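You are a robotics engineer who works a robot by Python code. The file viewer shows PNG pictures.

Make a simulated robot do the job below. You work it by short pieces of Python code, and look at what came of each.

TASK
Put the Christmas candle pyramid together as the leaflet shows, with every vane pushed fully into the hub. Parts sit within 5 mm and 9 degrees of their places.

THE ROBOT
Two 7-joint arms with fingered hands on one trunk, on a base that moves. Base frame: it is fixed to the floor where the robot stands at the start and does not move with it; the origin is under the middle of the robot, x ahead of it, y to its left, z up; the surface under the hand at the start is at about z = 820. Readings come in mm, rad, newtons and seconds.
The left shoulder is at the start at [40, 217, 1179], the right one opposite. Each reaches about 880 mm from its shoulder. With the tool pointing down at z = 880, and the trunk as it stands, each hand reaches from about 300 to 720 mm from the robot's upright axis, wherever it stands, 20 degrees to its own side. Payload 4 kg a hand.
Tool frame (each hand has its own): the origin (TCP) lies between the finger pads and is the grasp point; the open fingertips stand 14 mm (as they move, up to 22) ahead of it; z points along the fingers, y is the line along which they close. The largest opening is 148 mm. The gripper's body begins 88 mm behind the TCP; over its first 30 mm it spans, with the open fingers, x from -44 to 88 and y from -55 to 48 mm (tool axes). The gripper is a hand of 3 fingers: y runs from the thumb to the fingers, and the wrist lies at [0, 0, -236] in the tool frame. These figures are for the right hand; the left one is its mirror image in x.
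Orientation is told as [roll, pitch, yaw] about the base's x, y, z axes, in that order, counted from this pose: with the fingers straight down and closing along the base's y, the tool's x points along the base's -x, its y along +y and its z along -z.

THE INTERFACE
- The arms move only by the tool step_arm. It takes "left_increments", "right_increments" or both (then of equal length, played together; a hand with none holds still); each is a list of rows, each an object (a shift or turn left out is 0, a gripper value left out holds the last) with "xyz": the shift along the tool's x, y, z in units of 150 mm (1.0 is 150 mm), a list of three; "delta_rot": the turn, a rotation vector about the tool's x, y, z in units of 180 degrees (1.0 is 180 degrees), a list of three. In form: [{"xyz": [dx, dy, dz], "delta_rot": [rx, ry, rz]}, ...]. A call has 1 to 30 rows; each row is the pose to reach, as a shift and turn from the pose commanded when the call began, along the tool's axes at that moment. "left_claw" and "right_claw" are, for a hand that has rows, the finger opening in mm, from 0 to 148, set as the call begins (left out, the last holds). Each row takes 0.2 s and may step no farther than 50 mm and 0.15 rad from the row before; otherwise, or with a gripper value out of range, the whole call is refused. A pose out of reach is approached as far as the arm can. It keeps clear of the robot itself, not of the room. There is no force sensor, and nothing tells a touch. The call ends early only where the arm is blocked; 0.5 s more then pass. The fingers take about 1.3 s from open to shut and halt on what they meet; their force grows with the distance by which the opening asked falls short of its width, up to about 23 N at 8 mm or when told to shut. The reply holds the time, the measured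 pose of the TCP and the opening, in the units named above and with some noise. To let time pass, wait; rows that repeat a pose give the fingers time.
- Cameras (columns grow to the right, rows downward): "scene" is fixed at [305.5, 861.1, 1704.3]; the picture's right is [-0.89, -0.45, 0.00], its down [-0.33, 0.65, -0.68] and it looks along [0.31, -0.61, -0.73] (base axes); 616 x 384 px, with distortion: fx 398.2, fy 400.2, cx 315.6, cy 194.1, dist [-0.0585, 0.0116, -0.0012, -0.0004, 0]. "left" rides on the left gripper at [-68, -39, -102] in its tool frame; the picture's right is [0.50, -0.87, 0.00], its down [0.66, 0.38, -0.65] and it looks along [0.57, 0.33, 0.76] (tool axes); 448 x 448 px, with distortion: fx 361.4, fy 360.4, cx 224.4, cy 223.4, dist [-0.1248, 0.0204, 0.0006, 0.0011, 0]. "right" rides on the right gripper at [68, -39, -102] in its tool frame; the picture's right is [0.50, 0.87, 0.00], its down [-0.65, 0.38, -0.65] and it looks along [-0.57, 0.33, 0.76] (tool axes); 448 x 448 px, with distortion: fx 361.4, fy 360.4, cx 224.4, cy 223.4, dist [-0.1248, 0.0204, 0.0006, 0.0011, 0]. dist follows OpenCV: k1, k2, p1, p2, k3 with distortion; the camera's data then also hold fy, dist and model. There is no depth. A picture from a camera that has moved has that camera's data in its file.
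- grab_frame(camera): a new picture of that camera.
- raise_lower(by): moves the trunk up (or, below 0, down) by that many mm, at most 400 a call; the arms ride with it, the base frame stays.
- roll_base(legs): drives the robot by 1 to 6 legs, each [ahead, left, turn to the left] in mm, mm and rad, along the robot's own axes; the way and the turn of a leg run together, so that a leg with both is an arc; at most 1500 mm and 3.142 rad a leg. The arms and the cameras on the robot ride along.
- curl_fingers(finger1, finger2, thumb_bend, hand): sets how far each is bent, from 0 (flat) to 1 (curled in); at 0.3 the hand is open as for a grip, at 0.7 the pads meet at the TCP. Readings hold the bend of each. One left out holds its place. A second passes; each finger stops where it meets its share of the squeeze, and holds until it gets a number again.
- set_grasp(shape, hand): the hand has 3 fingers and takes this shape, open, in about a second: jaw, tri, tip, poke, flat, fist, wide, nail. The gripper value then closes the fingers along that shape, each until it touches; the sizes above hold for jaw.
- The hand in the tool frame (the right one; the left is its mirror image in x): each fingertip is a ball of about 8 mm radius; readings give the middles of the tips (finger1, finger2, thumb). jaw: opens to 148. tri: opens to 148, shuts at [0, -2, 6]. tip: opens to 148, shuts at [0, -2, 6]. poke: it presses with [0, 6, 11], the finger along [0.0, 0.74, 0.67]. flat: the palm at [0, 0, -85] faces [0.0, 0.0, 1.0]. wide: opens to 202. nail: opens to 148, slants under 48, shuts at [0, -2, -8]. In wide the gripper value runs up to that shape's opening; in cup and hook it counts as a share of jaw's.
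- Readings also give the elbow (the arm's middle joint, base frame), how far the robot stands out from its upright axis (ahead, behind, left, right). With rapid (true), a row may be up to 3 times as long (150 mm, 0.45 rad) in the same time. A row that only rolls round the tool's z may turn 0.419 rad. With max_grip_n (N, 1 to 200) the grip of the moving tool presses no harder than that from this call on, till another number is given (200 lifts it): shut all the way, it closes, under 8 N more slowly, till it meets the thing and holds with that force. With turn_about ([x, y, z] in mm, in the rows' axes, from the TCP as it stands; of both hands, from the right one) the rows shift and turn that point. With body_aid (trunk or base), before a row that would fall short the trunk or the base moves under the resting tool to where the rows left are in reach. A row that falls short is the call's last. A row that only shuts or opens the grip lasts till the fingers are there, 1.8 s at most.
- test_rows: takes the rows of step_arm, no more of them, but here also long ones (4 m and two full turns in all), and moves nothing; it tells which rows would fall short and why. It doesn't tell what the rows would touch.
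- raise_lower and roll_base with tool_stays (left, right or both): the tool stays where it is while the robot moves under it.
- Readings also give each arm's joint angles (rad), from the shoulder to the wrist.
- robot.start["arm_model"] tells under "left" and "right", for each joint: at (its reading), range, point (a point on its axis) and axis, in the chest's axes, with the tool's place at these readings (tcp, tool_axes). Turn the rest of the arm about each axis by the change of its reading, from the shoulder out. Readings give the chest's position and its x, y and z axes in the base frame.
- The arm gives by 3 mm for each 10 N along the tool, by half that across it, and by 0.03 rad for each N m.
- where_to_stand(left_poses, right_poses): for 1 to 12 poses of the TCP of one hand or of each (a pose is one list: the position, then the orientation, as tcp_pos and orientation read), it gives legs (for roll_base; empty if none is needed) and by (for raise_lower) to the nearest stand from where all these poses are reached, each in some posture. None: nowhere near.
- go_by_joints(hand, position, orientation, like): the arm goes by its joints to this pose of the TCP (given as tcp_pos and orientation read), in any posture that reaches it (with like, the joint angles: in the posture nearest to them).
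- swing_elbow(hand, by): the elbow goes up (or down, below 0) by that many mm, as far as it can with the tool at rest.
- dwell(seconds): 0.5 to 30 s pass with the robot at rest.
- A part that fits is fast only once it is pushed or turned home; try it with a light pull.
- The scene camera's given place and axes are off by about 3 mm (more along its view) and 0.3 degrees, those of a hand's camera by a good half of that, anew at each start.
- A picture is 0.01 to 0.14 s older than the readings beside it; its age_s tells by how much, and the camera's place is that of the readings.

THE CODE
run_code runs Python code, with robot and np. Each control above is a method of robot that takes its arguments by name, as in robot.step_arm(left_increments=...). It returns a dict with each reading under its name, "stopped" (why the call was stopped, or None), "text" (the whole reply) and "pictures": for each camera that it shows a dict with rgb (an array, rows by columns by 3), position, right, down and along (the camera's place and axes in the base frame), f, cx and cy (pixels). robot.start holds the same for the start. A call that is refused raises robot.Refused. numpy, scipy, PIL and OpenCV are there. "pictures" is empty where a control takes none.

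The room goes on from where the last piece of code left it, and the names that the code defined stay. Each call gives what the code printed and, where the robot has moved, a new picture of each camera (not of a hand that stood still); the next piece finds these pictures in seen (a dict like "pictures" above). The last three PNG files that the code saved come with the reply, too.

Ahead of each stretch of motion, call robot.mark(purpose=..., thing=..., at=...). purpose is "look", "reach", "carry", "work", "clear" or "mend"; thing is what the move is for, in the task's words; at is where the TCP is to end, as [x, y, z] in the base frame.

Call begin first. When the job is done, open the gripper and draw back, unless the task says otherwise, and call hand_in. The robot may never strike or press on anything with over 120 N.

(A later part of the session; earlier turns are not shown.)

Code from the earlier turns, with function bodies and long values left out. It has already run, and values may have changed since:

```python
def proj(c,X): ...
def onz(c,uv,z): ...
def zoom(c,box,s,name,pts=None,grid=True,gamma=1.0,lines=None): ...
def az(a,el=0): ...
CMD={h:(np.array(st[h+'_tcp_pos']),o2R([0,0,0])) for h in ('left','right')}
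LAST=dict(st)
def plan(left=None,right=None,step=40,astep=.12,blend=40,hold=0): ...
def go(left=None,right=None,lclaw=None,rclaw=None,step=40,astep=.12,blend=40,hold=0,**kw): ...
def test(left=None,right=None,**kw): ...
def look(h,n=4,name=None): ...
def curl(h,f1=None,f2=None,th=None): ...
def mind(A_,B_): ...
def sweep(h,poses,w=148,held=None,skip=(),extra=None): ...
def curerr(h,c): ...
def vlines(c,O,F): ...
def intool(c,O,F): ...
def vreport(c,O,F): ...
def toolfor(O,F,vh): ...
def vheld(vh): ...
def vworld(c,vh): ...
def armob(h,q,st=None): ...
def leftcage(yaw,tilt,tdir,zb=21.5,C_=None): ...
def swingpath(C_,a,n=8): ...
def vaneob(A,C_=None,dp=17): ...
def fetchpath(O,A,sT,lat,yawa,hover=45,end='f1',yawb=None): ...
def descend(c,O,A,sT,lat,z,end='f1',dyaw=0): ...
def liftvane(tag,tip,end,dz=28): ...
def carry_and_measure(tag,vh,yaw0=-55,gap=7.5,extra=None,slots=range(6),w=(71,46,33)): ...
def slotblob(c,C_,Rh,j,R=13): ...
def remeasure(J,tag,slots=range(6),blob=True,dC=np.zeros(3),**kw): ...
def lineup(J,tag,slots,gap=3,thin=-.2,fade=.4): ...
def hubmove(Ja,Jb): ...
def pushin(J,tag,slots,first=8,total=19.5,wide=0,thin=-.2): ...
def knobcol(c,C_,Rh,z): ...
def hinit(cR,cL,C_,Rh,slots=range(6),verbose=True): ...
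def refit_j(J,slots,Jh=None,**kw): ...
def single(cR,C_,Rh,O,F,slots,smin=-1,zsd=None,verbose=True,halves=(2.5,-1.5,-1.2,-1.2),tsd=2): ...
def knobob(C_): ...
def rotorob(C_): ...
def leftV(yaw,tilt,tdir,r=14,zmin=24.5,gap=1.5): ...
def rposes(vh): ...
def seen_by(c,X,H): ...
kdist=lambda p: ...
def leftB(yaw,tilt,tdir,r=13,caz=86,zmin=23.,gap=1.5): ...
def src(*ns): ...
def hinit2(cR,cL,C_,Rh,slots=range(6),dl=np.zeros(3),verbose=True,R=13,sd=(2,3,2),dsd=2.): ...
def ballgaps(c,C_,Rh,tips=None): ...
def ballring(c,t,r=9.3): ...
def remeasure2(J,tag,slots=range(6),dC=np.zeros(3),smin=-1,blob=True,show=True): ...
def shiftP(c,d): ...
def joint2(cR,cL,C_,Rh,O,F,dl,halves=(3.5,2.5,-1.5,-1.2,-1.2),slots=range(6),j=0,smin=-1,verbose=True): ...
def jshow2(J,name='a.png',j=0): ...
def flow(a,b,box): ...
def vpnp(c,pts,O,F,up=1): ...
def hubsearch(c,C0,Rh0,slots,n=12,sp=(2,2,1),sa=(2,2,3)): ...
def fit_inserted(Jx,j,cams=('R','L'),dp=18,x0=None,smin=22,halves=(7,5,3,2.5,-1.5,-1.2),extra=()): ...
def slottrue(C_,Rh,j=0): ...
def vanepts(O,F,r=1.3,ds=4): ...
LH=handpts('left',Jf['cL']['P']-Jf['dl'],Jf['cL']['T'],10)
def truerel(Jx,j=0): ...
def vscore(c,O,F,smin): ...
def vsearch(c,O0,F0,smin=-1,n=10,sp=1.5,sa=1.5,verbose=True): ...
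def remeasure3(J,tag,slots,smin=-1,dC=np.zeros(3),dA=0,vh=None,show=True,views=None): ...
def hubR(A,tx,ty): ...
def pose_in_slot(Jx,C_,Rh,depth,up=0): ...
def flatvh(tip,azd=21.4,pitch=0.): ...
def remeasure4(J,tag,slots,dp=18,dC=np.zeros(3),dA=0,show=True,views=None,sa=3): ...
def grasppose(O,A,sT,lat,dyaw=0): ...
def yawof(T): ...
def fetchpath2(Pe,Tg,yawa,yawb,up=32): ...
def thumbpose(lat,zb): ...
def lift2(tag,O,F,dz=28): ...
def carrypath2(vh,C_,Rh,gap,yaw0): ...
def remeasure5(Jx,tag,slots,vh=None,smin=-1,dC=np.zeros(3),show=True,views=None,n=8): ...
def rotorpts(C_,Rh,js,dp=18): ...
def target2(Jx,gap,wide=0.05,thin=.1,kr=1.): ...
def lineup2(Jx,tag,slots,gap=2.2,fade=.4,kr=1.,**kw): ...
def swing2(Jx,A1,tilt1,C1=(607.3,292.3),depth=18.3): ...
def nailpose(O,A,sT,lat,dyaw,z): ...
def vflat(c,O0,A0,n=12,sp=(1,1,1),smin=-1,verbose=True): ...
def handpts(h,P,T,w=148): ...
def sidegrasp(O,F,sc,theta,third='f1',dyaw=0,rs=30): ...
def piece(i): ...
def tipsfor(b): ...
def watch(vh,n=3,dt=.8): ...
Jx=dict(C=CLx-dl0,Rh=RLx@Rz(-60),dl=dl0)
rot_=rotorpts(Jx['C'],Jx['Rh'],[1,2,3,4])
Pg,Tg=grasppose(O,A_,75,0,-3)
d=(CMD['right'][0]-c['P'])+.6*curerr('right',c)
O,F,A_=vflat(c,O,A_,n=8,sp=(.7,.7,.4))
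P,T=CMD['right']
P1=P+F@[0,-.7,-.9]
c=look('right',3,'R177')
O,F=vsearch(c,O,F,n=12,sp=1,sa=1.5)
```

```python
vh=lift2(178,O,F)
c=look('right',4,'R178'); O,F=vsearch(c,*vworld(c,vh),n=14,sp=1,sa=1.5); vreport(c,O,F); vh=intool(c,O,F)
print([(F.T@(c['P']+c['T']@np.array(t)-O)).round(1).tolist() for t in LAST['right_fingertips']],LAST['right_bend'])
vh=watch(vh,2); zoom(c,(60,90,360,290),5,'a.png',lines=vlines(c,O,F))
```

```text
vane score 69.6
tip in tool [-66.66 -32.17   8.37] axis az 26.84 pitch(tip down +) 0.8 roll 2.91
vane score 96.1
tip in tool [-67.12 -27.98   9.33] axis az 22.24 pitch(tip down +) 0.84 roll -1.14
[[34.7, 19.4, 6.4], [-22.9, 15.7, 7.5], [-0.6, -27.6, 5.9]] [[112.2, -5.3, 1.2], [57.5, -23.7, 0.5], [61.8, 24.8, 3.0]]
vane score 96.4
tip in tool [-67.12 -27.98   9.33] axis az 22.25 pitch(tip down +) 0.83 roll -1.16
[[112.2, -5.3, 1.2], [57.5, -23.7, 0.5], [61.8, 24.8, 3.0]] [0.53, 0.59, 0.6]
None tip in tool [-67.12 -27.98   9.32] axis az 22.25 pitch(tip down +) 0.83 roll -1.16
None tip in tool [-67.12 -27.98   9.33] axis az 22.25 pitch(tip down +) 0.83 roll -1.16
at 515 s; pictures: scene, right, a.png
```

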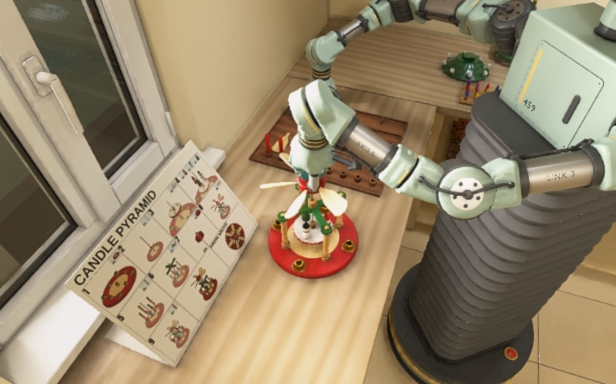

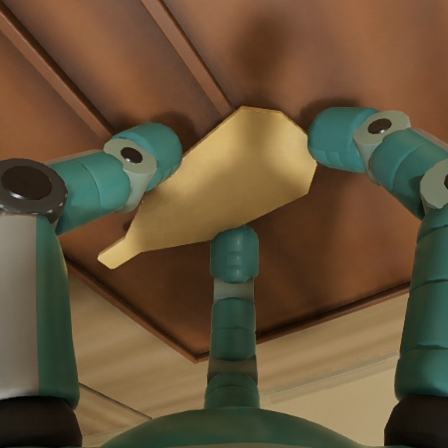

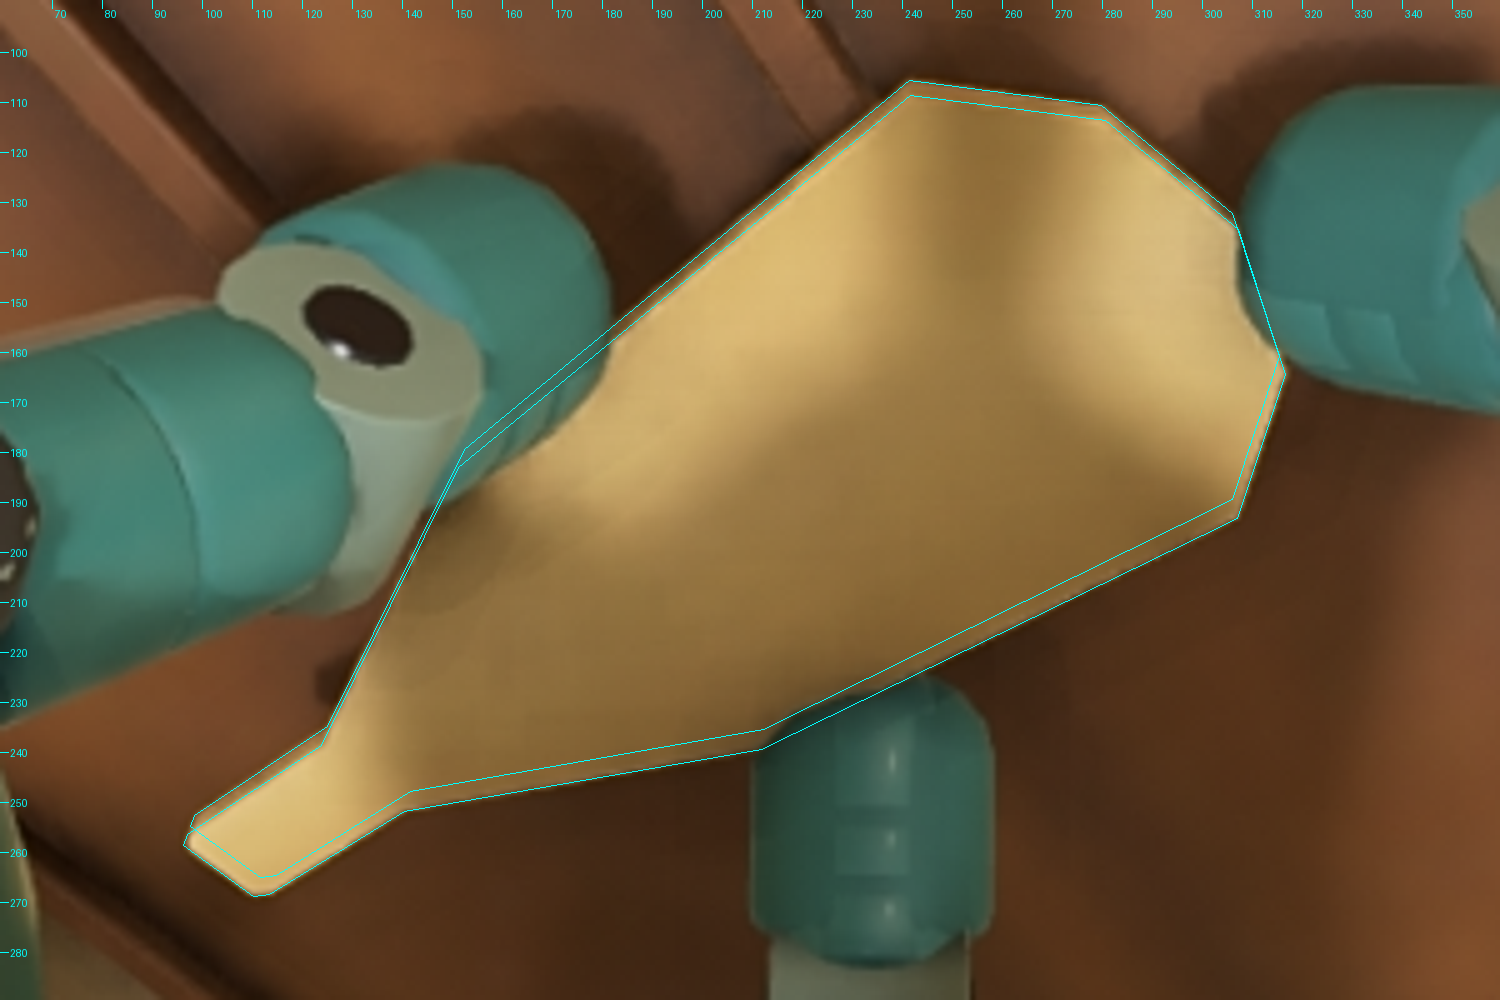

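```python
yaw0=-57
W=carrypath2(vh,Jx['C'],Jx['Rh'],7.0,yaw0); ps=plan(right=W,blend=50,astep=.13)['right']
sweep('right',ps,w=[62,42,40],skip=('santa','tree','snow','disc','shaft'),extra={'rotor':rot_,'LH':LH})
sweep('right',ps[:-2],w=[62,42,40],held=vheld(vh),skip=('santa','tree','snow','disc','shaft'),extra={'rotor':rot_,'LH':LH})
r=test(right=W,blend=50,astep=.13)
if 'every row' in r['text']:
    robot.mark(purpose='carry',thing='vane',at=W[-1][0].tolist())
    go(right=W,blend=50,astep=.13)
    J=remeasure5(Jx,179,[0,5],vh=vh)
```

```text
closest [('hub', (np.float64(48.0), 29)), ('LH', (np.float64(51.3), 29)), ('rotor', (np.float64(59.6), 29)), ('pa', (np.float64(74.5), 29)), ('cand1', (np.float64(74.9), 11))] of 30
closest [('hub', (np.float64(19.9), 27)), ('rotor', (np.float64(41.4), 27)), ('LH', (np.float64(58.1), 27)), ('cand1', (np.float64(74.9), 11)), ('cross', (np.float64(79.2), 27))] of 28
30 rows: every row is in reach
right fingertips at the last pose, as now bent (base frame): [[616.0, 141.0, 1061.0], [596.0, 193.0, 1044.0], [637.0, 196.0, 1072.0]]
vane score 73.7
score 64.6 78 hub [ 609.8  288.3 1045.6] az 274.7 tilt [3.2 2.5]
hub in right cam 79.5 [ 608.3  291.4 1045.1]
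n [93, 43, 90, 73] slot pts [33, 14] rms [0.72, 0.94, 0.38, 0.57] dl [ 1.1 -2.5  0.6]
hub [ 608.4  291.  1045.6] az 274.4 tilt [2.9 2.5] vane az 276.2 line offset -1.5
tip in slot [gap,wide,thin] [ 7.52 -1.39 -1.78] +- [0.09 0.1  0.13] [roll,pitch,yaw] [-1.3 -5.1  5.2] +- [0.4 0.3 0.2]
tip in tool [-67.26 -25.27  10.63] axis az 20.4 pitch(tip down +) 1.76 roll -1.89
TRUE tip [ 7.24 -1.84 -2.41] mouth [ 0.   -2.07 -2.43] rot [-1.3 -0.2  1.8] vane elev 9.4
balls [(157, np.float64(27.4), np.float64(0.8)), (84, np.float64(29.4), np.float64(0.5)), (119, np.float64(24.0), np.float64(14.2))] t 522.0
at 522 s; pictures: scene, right, a.png
```

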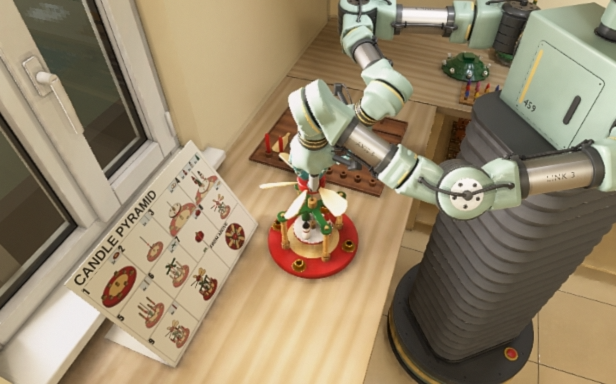

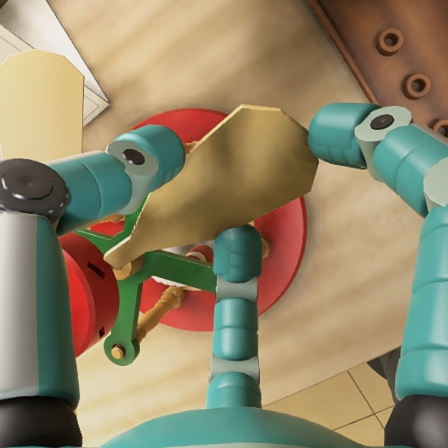

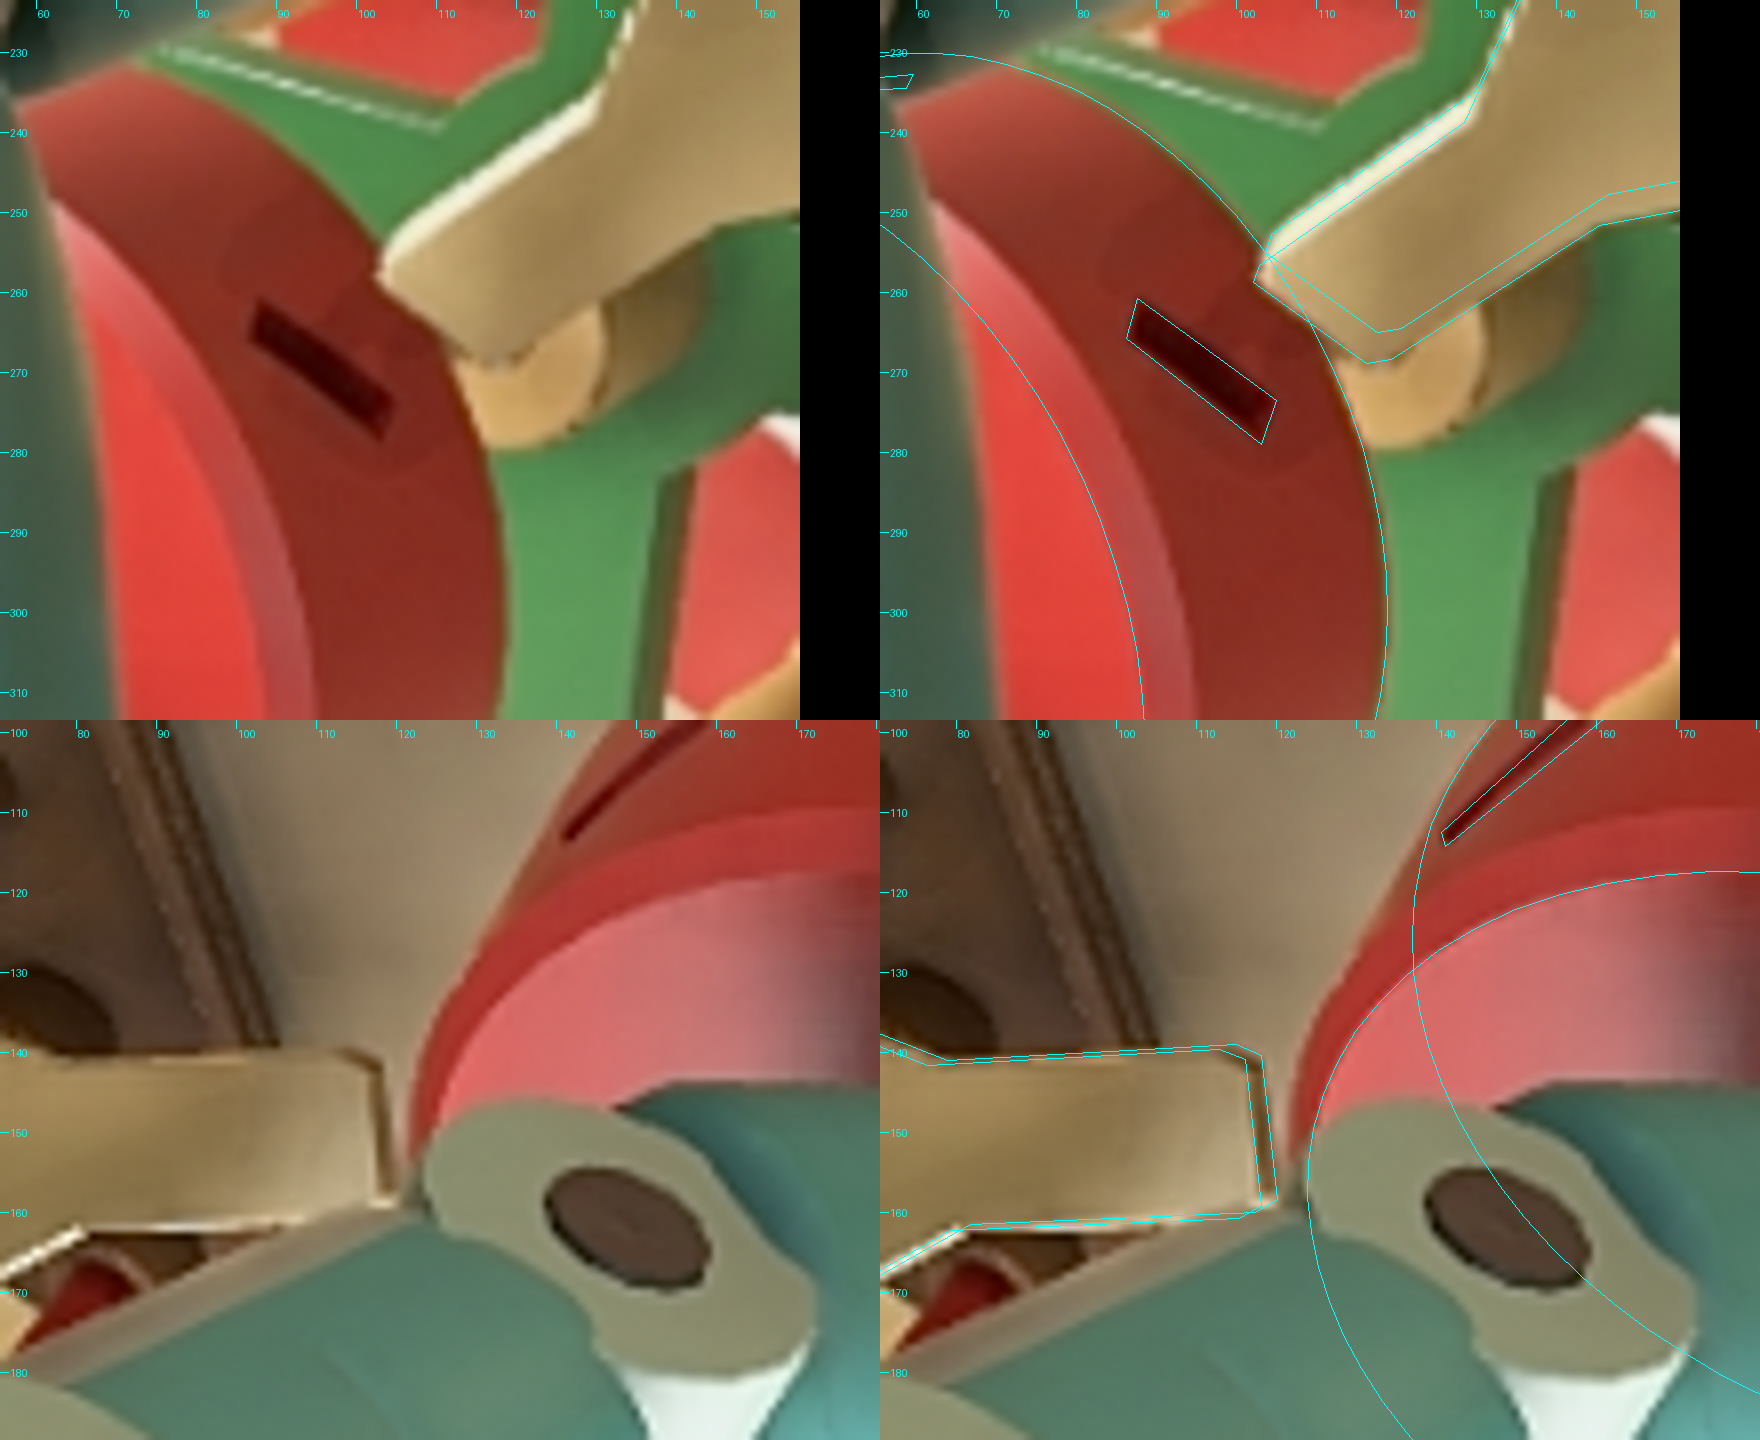

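```python
J=lineup2(J,180,[0,5],gap=1.8,fade=.3)
```

```text
vane score 74.8
score 60.2 76 hub [ 609.4  288.7 1046.3] az 274.9 tilt [2.7 2.5]
hub in right cam 67.6 [ 607.6  291.4 1045.2]
n [89, 24, 84, 73] slot pts [19, 14] rms [0.53, 1.38, 0.39, 0.63] dl [ 1.9 -2.9  1. ]
hub [ 607.6  291.5 1045. ] az 274.4 tilt [2.9 2.5] vane az 275.0 line offset -0.3
tip in slot [gap,wide,thin] [1.72 0.34 0.46] +- [0.13 0.1  0.16] [roll,pitch,yaw] [-0.2 -4.9  3.7] +- [0.4 0.3 0.2]
tip in tool [-67.29 -25.22  10.75] axis az 20.36 pitch(tip down +) 1.82 roll -2.11
TRUE tip [1.77 0.23 0.31] mouth [0.   0.22 0.31] rot [-0.2 -0.   0.3] vane elev 8.5
balls [(157, np.float64(27.6), np.float64(0.9)), (84, np.float64(29.6), np.float64(0.7)), (119, np.float64(24.2), np.float64(14.4))] t 522.9
at 523 s; pictures: scene, right, a.png
```

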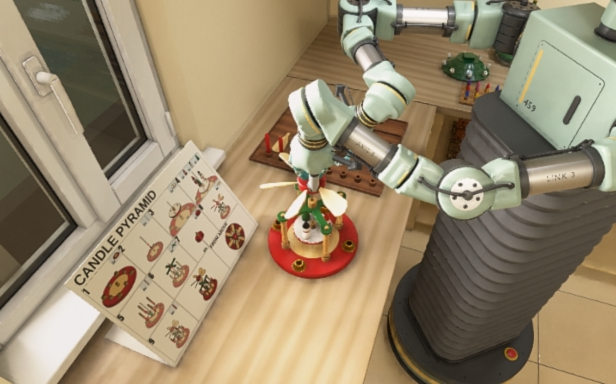

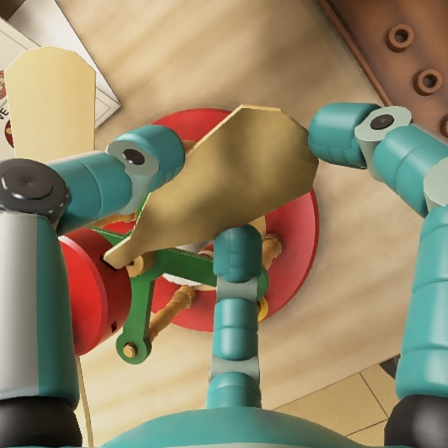

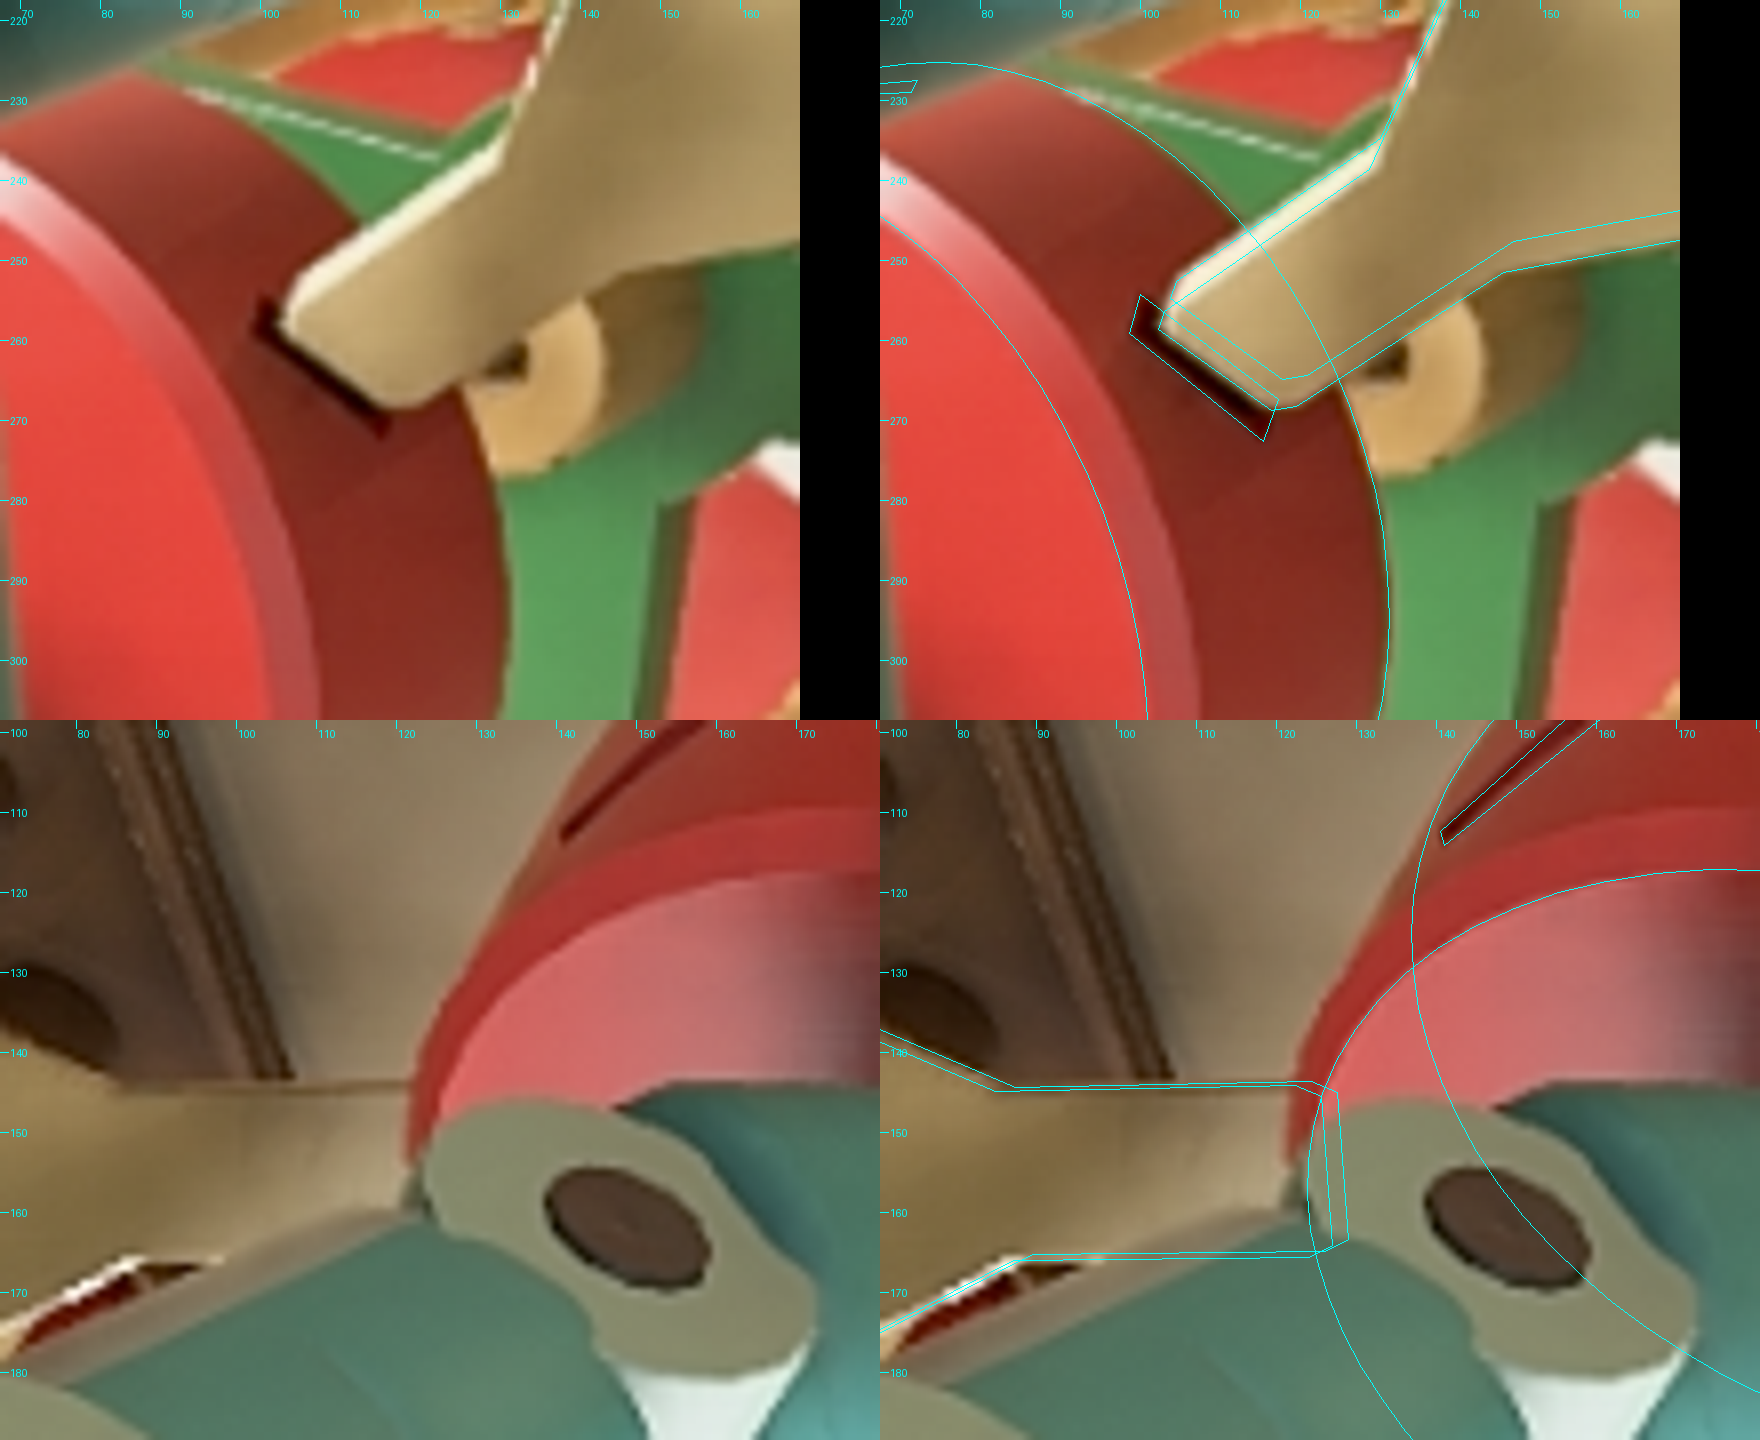

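```python
P0,T0=CMD['right']; P1,_,Ft=target2(J,.4,kr=0,wide=0.05); P2,_,_=target2(J,-1,kr=0,wide=.05); P3,_,_=target2(J,-9,kr=0)
robot.mark(purpose='work',thing='vane',at=(P3-Ft[:,0]*10).tolist())
go(right=[(P1,T0,.9),(P2,T0,1.),(P3,T0,2.)],blend=.1)
J=remeasure5(J,181,[5],smin=11,n=5)
```

```text
vane score 10.3
score 65.3 77 hub [ 609.5  288.2 1045.8] az 275.1 tilt [2.8 2.7]
hub in right cam 70.2 [ 608.6  291.7 1044.5]
n [19, 9, 80, 74] slot pts [15, 13] rms [0.99, 1.28, 0.45, 0.49] dl [ 0.6 -3.4  2. ]
hub [ 608.7  291.8 1044.4] az 274.9 tilt [2.6 2.7] vane az 274.6 line offset -2.9
tip in slot [gap,wide,thin] [-4.46 -4.79 -1.15] +- [0.54 0.15 0.36] [roll,pitch,yaw] [ 28.8 -17.4  18.1] +- [0.4 0.5 0.6]
tip in tool [-65.1  -20.46  12.74] axis az 9.8 pitch(tip down +) 17.59 roll 24.58
TRUE tip [-4.82 -4.51 -0.75] mouth [-0.26 -3.73  0.59] rot [ 28.9 -13.5  13.5] vane elev 27.3
balls [(157, np.float64(27.5), np.float64(0.5)), (83, np.float64(29.4), np.float64(0.5)), (119, np.float64(24.1), np.float64(14.0))] t 525.1
at 525 s; pictures: scene, right, a.png
```

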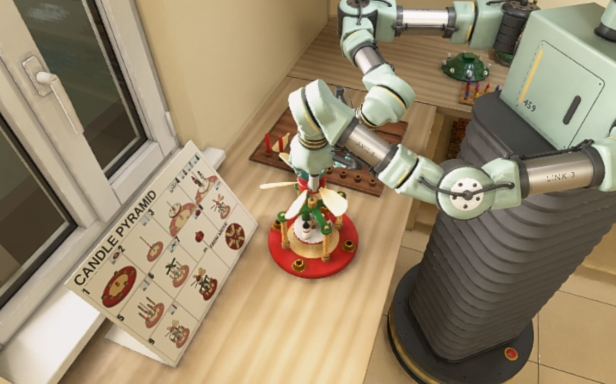

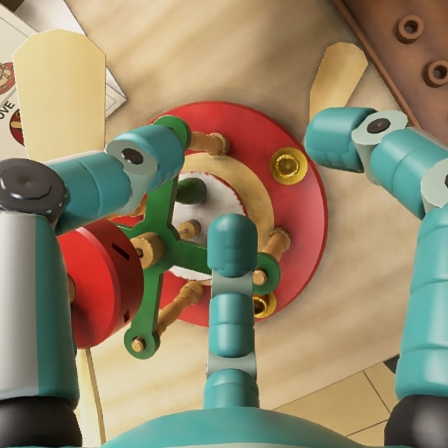

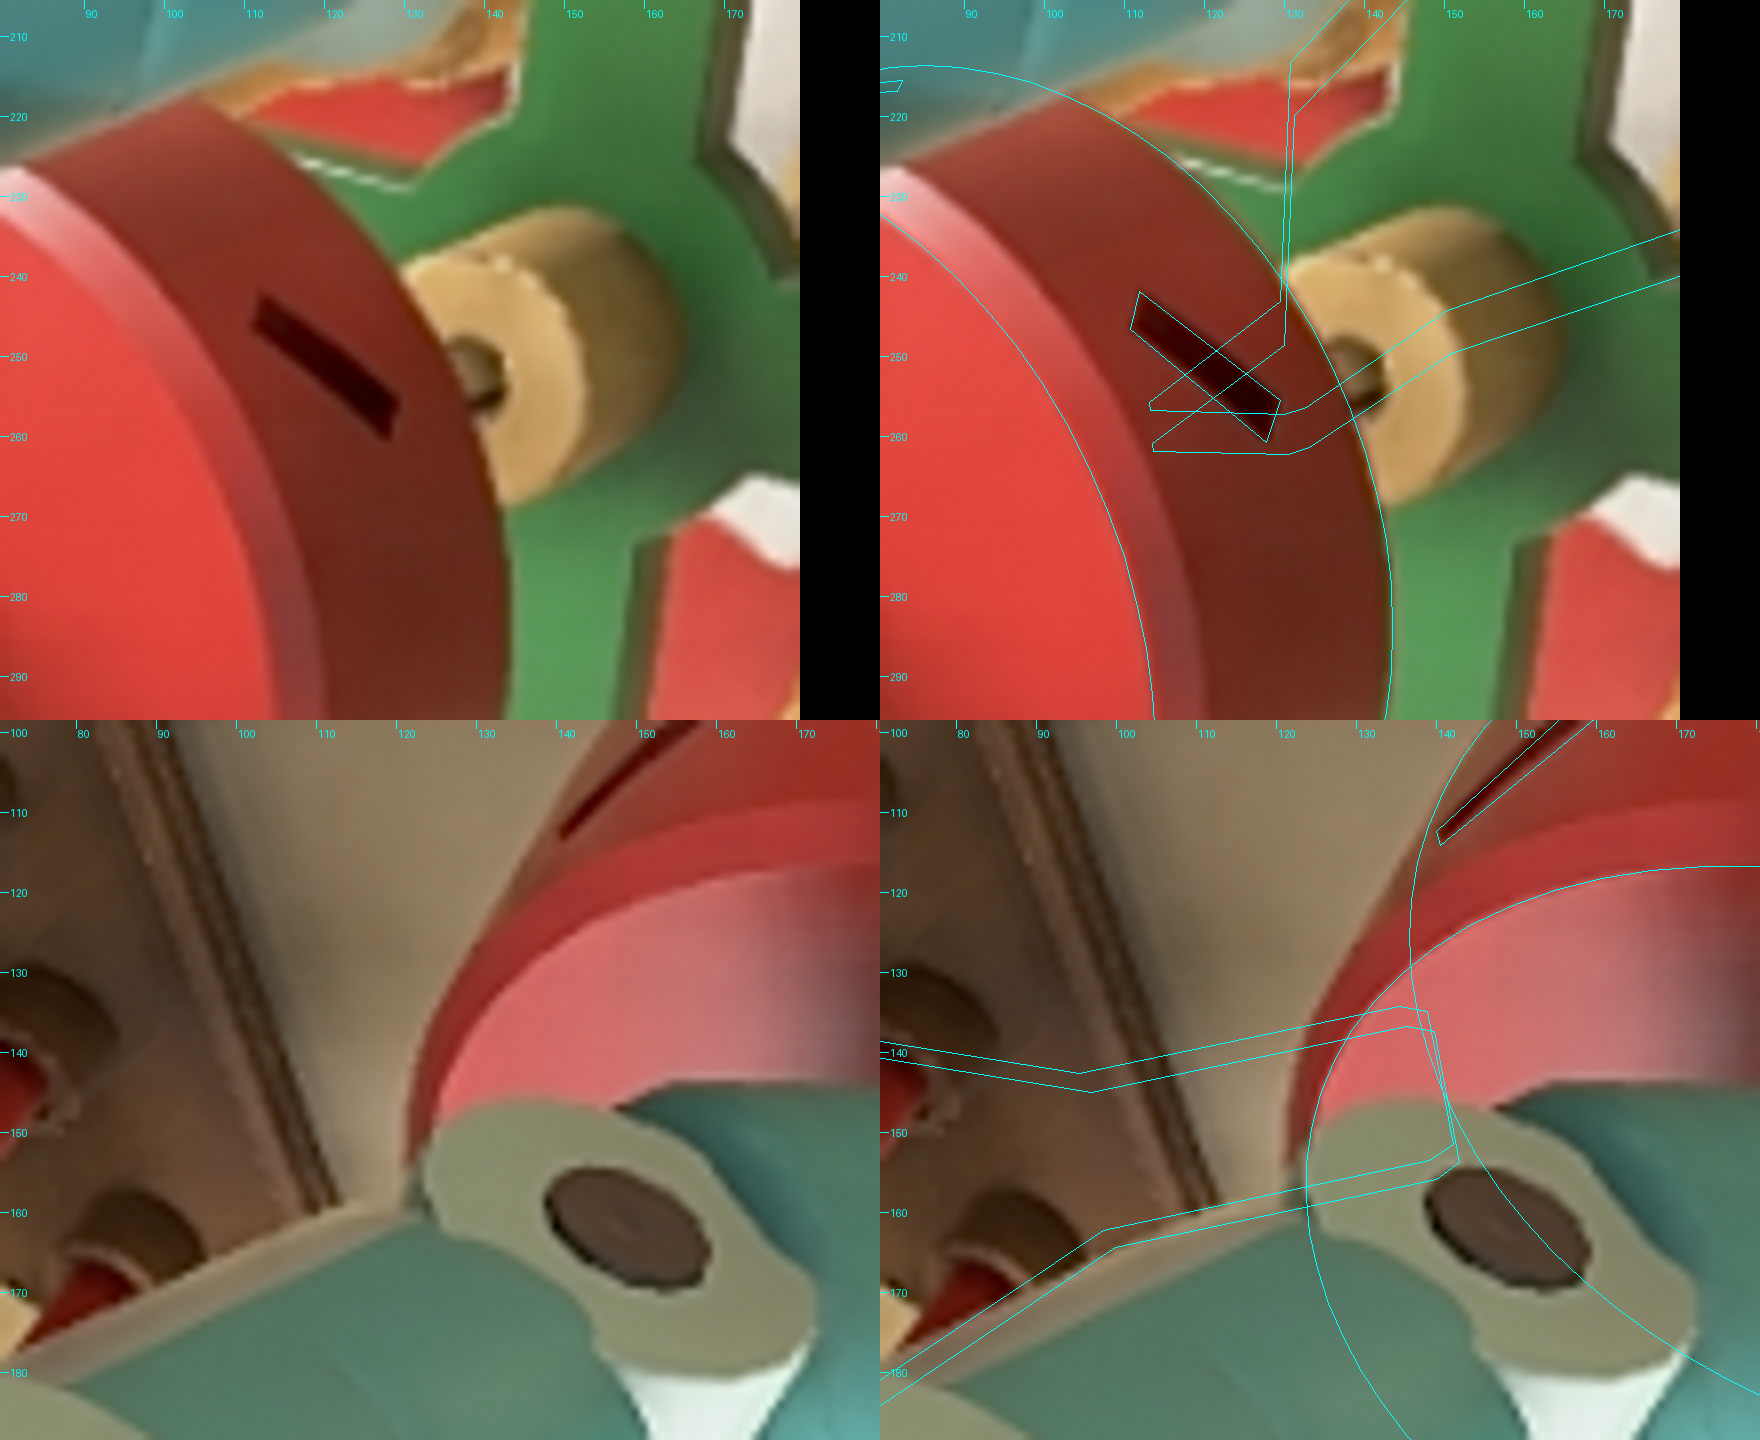

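```python
c=R181; cS=look('scene',4,'S181')
print(LAST['right_fingertips'],LAST['right_bend'])
zoom(c,(270,20,400,170),8,'a.png'); zoom(cS,(240,130,400,280),7,'b.png')
for px in((341,42),(352,45),(366,62),(326,47),(310,95),(312,118),(345,105)): print(px,onz(c,px,822).round(1))
C_=np.array([607.5,292.5,1045.8]); Rh=hubR(274,0,2.5); M,Ft=slottrue(C_,Rh); nb=rotorpts(C_,Rh,[5])
def vh_of(sc,theta,azd,z=6.3,rs=29.5):
    x=az(azd,theta) if False else None
    o,f=flatvh([0,0,0],azd,theta); mid=-az(30)*rs/2+[0,0,z]; return mid-f[:,0]*sc,f
ct=R160
for sc,theta,azd in((60,0,25),(66,0,28),(72,0,28),(76,0,28),(66,10,28),(66,15,28),(70,10,28),(72,8,26),(66,20,28),(64,25,28)):
    vh_=vh_of(sc,theta,azd); Pq,Tq=toolfor(M-Ft[:,0]*19,Ft,vh_)
    O_,F_=vworld(ct,vh_); px=[proj(ct,O_-F_[:,0]*2+F_[:,1]*k).round().tolist() for k in(5.5,-5.5)]
    print(sc,theta,azd,vh_[0].round(1),'clear',[round(mind(handpts('right',Pq,Tq,w_),nb),1) for w_ in([50,44,40],[70,54,54])],'LH',round(mind(handpts('right',Pq,Tq,[70,54,54]),LH),1),px)
```

```text
[[33.9, 20.3, 6.4], [-18.0, 13.2, 4.8], [0.4, -26.9, 5.3]] [0.53, 0.63, 0.6]
(341, 42) [700.2  96.1 822. ]
(352, 45) [692.7  88.6 822. ]
(366, 62) [672.2  84.6 822. ]
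(326, 47) [703.  110.3 822. ]
(310, 95) [669.6 144.  822. ]
(312, 118) [648.9 152.1 822. ]
(345, 105) [645.3 119.3 822. ]
60 0 25 [-67.2 -32.7   6.3] clear [np.float64(-9.3), np.float64(-9.5)] LH 26.9 [[80.0, 258.0], [99.0, 271.0]]
66 0 28 [-71.  -38.4   6.3] clear [np.float64(-5.1), np.float64(-6.7)] LH 32.1 [[67.0, 258.0], [84.0, 272.0]]
72 0 28 [-76.3 -41.2   6.3] clear [np.float64(-0.2), np.float64(-2.0)] LH 37.5 [[58.0, 263.0], [76.0, 276.0]]
76 0 28 [-79.9 -43.1   6.3] clear [np.float64(3.2), np.float64(1.4)] LH 41.1 [[53.0, 266.0], [70.0, 279.0]]
66 10 28 [-70.2 -37.9  17.8] clear [np.float64(2.1), np.float64(0.3)] LH 47.2 [[76.0, 240.0], [92.0, 253.0]]
66 15 28 [-69.1 -37.3  23.4] clear [np.float64(5.6), np.float64(4.0)] LH 53.2 [[81.0, 231.0], [97.0, 244.0]]
70 10 28 [-73.6 -39.7  18.5] clear [np.float64(5.2), np.float64(3.5)] LH 50.8 [[71.0, 242.0], [87.0, 255.0]]
72 8 26 [-76.9 -38.6  16.3] clear [np.float64(4.4), np.float64(2.6)] LH 51.6 [[70.0, 250.0], [87.0, 263.0]]
66 20 28 [-67.5 -36.5  28.9] clear [np.float64(9.4), np.float64(7.7)] LH 58.2 [[87.0, 222.0], [102.0, 235.0]]
64 25 28 [-64.  -34.6  33.3] clear [np.float64(11.5), np.float64(10.0)] LH 61.4 [[95.0, 212.0], [110.0, 226.0]]
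at 525 s; pictures: a.png, b.png
```

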